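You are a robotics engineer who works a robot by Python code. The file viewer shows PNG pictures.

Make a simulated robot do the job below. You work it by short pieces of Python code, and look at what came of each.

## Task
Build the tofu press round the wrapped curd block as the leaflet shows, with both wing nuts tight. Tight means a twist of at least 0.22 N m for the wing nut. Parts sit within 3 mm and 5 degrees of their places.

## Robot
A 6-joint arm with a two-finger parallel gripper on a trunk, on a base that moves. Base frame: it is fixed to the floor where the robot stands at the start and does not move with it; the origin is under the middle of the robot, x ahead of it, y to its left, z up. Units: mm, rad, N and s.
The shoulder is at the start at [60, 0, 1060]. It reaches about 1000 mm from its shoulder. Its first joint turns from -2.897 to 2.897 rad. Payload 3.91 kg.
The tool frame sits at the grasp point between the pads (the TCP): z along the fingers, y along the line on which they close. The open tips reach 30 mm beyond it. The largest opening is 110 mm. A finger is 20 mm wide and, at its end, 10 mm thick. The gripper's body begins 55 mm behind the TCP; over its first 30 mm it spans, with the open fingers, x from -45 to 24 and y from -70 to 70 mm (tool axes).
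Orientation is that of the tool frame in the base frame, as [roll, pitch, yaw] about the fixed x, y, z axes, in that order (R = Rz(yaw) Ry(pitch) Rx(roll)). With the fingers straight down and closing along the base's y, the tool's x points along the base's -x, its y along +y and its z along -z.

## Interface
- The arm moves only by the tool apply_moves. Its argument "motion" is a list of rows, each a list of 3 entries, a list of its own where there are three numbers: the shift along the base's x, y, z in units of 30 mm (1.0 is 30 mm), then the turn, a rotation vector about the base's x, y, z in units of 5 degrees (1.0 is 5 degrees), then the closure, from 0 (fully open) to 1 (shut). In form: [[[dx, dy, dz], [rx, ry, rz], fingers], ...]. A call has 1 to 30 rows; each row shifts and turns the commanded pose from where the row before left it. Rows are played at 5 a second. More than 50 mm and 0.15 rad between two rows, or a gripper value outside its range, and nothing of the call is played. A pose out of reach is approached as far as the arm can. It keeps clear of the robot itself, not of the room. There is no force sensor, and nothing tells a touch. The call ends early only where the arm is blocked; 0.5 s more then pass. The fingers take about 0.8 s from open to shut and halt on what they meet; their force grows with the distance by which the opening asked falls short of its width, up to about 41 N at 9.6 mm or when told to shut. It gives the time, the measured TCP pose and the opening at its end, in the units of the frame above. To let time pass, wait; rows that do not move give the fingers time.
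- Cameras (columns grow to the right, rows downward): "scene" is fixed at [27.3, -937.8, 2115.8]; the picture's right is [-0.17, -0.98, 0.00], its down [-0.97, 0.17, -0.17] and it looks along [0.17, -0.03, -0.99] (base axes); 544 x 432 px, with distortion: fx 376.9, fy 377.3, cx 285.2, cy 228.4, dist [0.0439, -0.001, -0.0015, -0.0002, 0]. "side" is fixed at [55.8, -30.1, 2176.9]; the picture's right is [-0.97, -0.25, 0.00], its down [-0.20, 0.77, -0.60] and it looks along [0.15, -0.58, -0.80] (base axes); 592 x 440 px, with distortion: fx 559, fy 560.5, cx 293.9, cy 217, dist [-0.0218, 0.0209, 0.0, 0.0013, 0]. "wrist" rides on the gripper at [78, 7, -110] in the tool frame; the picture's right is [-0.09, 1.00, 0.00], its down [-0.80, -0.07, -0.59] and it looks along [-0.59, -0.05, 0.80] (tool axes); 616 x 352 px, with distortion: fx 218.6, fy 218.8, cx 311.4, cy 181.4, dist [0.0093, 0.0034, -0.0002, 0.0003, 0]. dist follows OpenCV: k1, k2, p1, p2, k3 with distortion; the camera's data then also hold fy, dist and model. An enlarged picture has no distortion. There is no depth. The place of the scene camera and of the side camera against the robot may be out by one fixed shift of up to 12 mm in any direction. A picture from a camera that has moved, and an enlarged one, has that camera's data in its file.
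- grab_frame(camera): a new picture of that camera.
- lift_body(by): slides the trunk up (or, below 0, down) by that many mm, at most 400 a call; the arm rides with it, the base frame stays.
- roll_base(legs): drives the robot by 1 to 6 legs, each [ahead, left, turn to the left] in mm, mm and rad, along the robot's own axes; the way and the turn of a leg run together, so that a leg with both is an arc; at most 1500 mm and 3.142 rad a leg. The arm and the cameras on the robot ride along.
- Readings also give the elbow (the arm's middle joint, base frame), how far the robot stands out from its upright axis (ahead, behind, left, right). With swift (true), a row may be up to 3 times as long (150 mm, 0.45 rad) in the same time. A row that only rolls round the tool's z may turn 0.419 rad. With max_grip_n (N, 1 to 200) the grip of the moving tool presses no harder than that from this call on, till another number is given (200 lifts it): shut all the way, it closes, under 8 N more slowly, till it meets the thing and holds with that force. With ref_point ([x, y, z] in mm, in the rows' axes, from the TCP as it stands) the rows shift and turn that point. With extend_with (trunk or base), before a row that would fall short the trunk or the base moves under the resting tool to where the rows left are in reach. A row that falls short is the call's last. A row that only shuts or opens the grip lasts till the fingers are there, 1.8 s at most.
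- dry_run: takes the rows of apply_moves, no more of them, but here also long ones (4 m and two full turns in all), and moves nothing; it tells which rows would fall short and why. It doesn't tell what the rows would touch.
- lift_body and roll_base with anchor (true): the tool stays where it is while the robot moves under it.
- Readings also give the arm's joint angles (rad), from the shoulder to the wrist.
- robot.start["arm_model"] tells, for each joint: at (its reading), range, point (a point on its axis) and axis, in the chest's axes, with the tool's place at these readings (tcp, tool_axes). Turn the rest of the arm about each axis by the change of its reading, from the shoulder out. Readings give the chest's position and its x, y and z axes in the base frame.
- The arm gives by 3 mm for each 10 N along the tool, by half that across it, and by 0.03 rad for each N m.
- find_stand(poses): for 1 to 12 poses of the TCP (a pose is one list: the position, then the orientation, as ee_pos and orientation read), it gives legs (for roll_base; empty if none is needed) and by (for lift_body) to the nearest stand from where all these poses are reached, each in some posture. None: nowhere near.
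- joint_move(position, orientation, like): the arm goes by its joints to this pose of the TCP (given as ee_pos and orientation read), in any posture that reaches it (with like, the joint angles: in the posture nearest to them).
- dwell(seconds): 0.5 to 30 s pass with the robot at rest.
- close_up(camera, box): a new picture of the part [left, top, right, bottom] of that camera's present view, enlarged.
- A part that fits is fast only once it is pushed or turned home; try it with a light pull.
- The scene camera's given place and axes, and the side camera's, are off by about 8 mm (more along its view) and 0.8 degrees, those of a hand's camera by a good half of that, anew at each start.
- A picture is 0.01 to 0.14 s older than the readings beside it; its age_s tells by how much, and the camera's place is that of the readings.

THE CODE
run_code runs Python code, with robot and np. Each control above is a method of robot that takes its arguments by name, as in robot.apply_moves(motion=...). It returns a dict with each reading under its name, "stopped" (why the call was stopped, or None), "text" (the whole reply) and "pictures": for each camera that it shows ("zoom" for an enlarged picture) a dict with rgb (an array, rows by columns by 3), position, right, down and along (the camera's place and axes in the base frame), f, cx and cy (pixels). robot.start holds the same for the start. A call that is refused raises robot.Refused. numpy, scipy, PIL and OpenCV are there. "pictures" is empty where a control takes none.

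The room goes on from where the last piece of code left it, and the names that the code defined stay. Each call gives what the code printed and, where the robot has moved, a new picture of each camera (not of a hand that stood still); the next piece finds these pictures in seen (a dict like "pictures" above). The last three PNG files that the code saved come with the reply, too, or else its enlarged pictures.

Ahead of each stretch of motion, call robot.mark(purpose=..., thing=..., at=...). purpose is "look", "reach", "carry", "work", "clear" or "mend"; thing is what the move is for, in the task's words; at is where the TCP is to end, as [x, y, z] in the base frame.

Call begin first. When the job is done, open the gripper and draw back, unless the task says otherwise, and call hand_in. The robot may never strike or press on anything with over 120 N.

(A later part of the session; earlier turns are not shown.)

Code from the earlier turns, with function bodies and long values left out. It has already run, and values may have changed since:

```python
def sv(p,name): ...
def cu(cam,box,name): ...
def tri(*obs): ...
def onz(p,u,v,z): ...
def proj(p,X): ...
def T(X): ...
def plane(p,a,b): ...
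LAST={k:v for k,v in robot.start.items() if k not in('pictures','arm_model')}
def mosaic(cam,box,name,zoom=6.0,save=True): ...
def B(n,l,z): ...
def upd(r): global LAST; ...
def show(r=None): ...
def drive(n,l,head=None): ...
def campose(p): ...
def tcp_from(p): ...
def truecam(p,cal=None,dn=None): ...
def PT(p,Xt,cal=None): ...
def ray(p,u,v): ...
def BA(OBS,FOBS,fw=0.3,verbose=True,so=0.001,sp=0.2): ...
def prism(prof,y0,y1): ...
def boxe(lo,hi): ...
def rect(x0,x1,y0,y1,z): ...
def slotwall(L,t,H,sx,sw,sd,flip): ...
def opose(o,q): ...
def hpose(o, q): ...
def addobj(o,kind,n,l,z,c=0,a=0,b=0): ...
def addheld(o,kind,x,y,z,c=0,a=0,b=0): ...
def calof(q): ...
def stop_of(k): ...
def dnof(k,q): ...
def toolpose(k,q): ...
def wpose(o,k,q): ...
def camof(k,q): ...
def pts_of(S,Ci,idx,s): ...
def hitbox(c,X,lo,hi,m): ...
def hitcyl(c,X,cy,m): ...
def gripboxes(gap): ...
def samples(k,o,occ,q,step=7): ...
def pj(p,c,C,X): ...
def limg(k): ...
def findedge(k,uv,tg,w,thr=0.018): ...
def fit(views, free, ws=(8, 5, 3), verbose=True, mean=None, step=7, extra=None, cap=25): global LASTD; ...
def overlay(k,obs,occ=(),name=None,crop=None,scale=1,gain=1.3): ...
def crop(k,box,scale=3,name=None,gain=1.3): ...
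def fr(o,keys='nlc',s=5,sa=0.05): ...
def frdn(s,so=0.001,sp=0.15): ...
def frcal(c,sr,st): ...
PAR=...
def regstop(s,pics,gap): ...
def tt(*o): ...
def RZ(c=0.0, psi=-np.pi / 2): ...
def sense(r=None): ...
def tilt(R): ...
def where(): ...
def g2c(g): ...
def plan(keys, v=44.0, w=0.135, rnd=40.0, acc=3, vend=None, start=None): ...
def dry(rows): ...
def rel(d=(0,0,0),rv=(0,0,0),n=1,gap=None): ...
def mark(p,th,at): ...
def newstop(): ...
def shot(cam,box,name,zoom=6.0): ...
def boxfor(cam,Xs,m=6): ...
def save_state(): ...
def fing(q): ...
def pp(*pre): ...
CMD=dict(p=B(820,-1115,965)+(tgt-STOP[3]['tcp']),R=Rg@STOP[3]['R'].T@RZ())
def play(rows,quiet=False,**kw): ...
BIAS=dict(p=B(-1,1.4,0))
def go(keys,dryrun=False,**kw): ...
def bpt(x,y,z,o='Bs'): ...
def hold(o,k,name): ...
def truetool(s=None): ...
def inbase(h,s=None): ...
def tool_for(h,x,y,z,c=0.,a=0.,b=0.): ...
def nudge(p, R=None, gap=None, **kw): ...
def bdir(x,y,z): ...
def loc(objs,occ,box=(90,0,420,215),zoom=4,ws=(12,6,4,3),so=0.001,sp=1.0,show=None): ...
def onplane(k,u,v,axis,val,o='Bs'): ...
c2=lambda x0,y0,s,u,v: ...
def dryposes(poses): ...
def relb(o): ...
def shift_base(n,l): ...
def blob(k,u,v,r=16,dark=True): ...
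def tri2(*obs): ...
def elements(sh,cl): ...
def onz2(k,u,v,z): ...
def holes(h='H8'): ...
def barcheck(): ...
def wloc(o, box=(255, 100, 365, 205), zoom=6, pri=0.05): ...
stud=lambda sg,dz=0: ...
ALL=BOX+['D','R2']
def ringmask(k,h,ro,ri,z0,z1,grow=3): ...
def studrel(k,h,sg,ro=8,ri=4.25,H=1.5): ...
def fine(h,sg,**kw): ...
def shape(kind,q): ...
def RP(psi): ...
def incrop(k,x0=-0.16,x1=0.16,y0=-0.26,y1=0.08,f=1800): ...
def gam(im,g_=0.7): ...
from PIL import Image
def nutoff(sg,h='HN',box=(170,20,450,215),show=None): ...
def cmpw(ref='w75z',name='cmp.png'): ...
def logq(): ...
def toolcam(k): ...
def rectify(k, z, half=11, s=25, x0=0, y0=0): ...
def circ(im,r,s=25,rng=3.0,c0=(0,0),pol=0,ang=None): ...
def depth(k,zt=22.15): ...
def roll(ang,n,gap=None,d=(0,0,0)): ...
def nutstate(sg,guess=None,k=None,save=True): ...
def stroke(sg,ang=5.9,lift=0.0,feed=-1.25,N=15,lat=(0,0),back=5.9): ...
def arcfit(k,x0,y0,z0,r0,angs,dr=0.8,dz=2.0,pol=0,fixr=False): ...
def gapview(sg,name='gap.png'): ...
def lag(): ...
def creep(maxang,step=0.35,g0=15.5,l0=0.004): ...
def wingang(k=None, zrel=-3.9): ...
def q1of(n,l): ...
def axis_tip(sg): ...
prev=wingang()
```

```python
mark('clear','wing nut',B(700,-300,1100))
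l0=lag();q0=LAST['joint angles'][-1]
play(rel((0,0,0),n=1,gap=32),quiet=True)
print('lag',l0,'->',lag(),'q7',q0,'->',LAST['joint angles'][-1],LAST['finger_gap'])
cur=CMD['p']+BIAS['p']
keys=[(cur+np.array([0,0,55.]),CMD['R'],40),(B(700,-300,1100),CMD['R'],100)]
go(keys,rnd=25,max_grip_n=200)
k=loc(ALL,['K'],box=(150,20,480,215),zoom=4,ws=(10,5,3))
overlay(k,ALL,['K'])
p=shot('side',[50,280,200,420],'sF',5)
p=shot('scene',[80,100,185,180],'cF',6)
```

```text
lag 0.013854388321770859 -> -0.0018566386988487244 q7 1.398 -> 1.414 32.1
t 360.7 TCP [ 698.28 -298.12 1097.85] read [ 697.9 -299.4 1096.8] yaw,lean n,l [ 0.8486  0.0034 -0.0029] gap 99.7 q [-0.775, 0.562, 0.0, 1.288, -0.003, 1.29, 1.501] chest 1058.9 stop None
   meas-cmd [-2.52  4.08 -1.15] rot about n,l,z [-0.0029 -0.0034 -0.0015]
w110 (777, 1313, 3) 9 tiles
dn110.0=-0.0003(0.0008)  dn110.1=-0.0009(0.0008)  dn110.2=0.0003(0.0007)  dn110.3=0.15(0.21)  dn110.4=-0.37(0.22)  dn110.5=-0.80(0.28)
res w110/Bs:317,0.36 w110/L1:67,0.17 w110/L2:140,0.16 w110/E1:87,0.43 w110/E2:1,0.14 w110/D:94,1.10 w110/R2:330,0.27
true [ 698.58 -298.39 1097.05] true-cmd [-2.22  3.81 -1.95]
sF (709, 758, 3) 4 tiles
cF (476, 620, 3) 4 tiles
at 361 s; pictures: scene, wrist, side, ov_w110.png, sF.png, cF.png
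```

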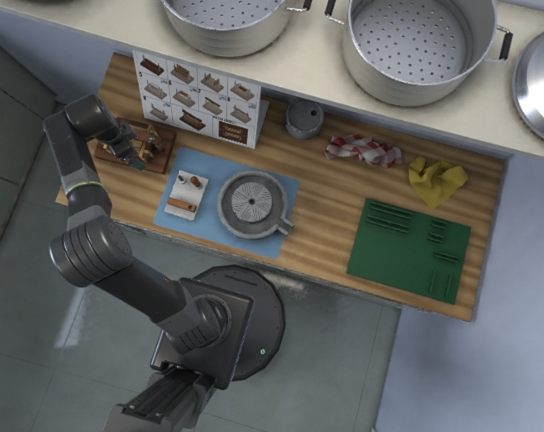

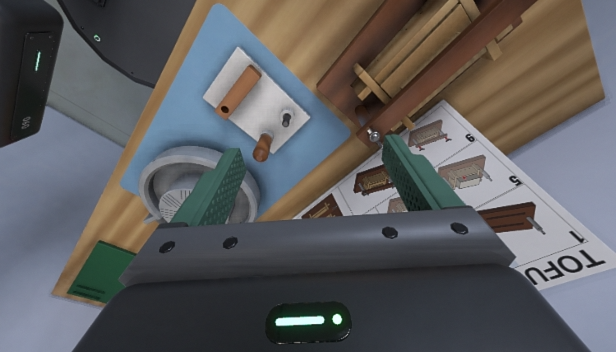

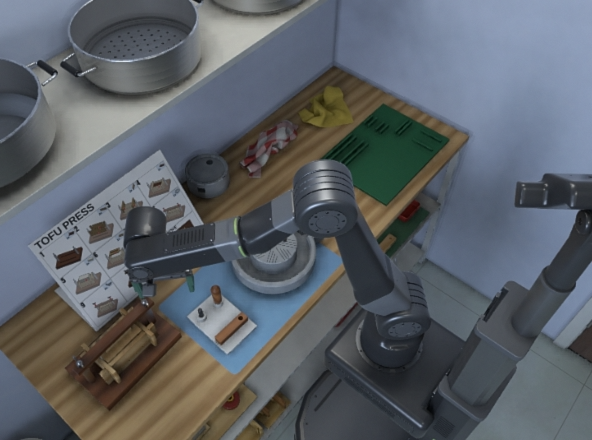

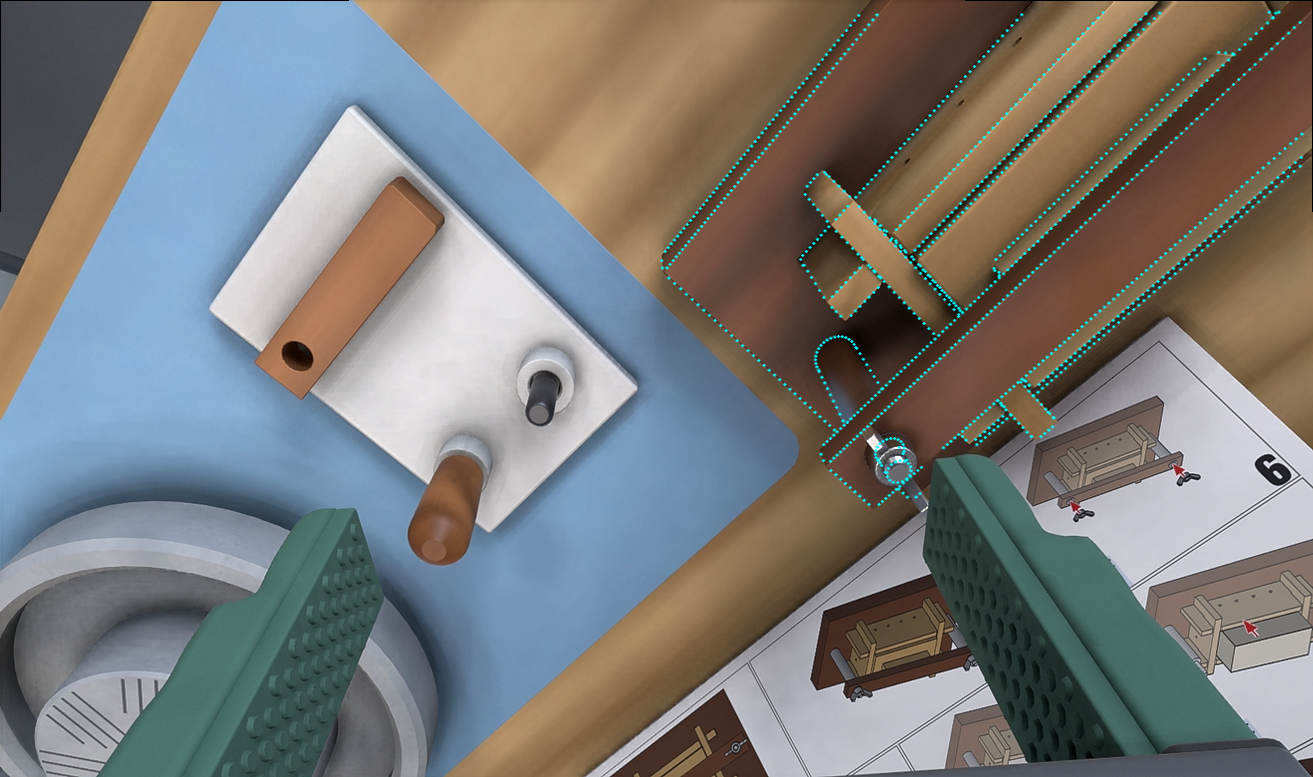

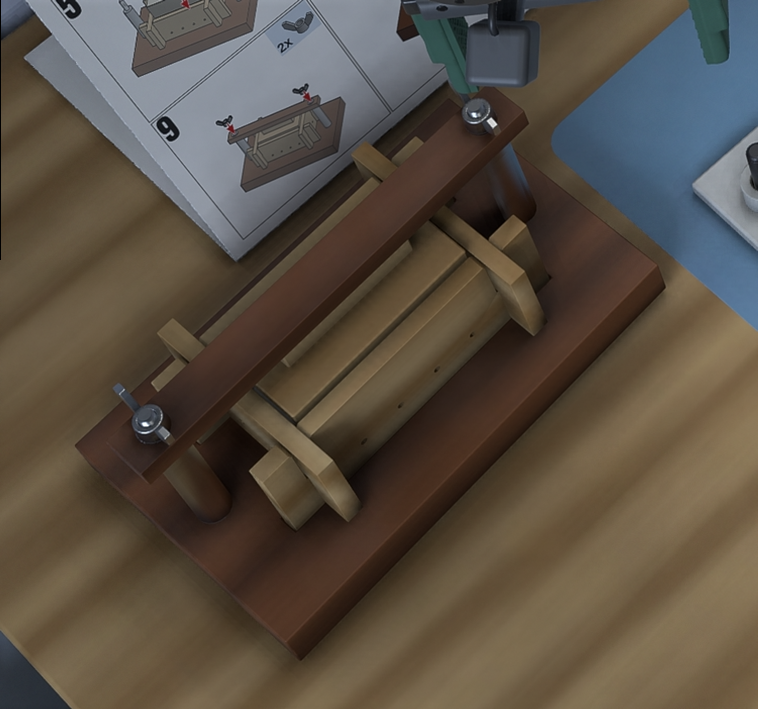

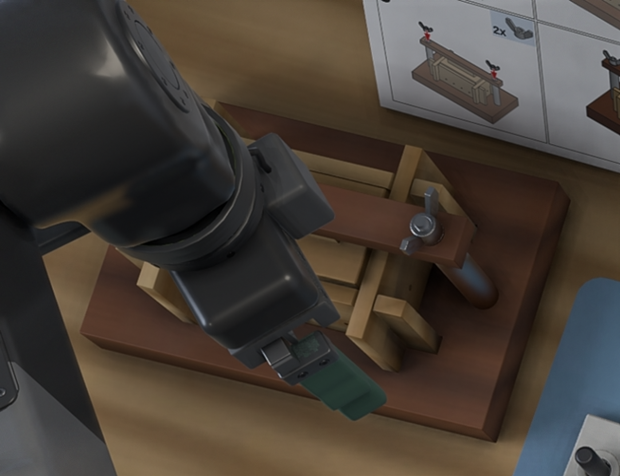

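```python
import copy
P0=dict(PAR)
views={k_:(ALL,['K']) for k_ in ['w92','w101','w107','w109','w110']}
free={}
for o_ in ['L1','L2','E1','E2','D','R2']: free.update(fr(o_,'nlzc',2,0.02))
for s_ in (92,101,107,109,110): free.update(frdn(s_,0.001,1.0))
fit(views,free,ws=(8,5,3),verbose=False)
Rb,tb=opose('Bs',PAR)
for o_ in ['L1','L2','E1','E2','D','R2']:
    R_,t_=opose(o_,PAR);print(o_,(Rb.T@(t_-tb)).round(1),'yaw deg',round(np.degrees(PAR[o_+'.c']-PAR['Bs.c']),2))
PAR.update(P0)
now=robot.grab_frame(camera='side')['pictures']['side']['rgb'];st=robot.start['pictures']['side']['rgb']
now2=robot.grab_frame(camera='scene')['pictures']['scene']['rgb'];st2=robot.start['pictures']['scene']['rgb']
Image.fromarray(np.hstack([st,now])).save('f1.png');Image.fromarray(np.hstack([st2,now2])).save('f2.png')
p=shot('side',[58,350,98,385],'sNL',8)
```

```text
L1 [  0.5 -36.   -4.9] yaw deg 0.04
L2 [ 0.3 36.  -5.2] yaw deg 0.02
E1 [-61.8  -0.3   0.9] yaw deg 90.03
E2 [62.  -0.5  1. ] yaw deg 90.02
D [-0.2 -0.3 54.9] yaw deg -0.26
R2 [ 0.4 -0.5 82.8] yaw deg 0.06
sNL (449, 599, 3) 1 tiles
at 361 s; pictures: f1.png, f2.png, sNL.png
```

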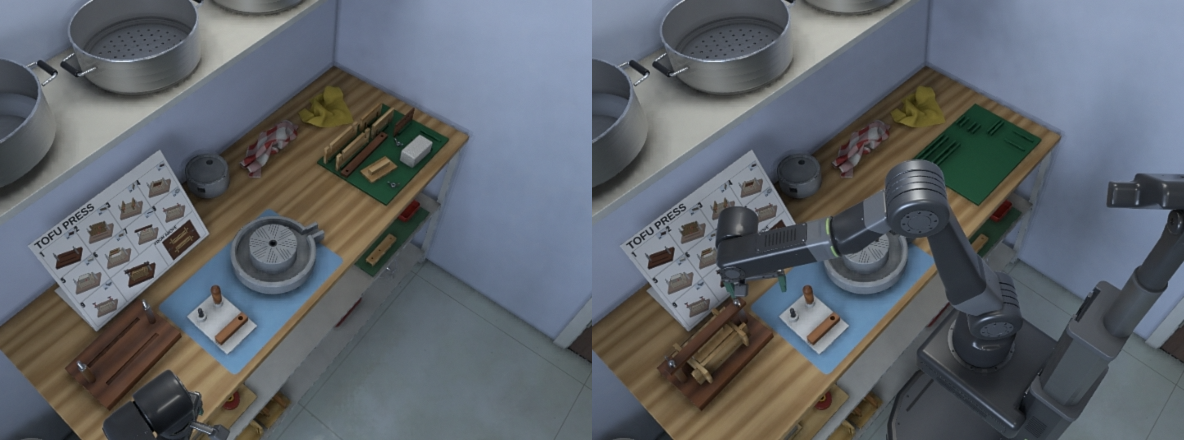

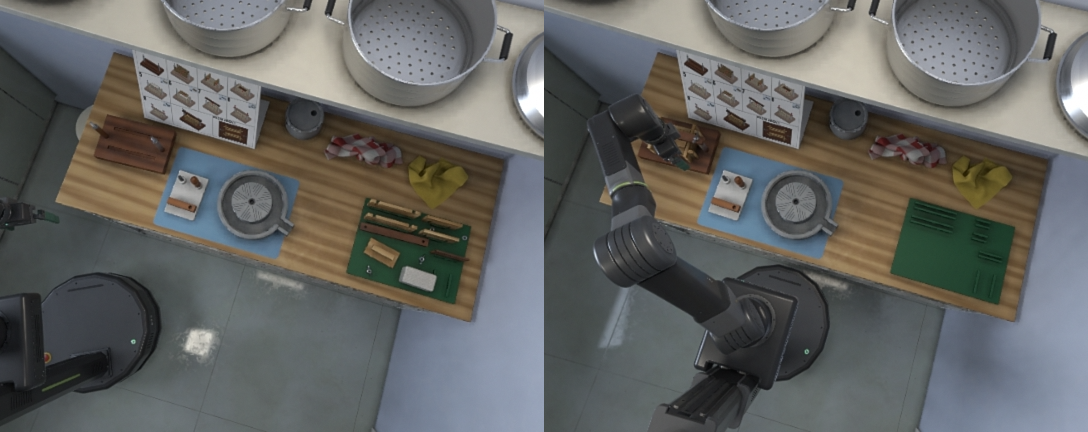

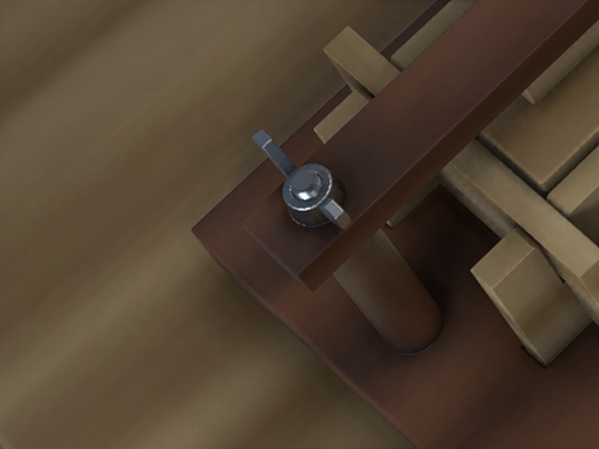

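Request:
hand_in()

```text
Handed in.
```

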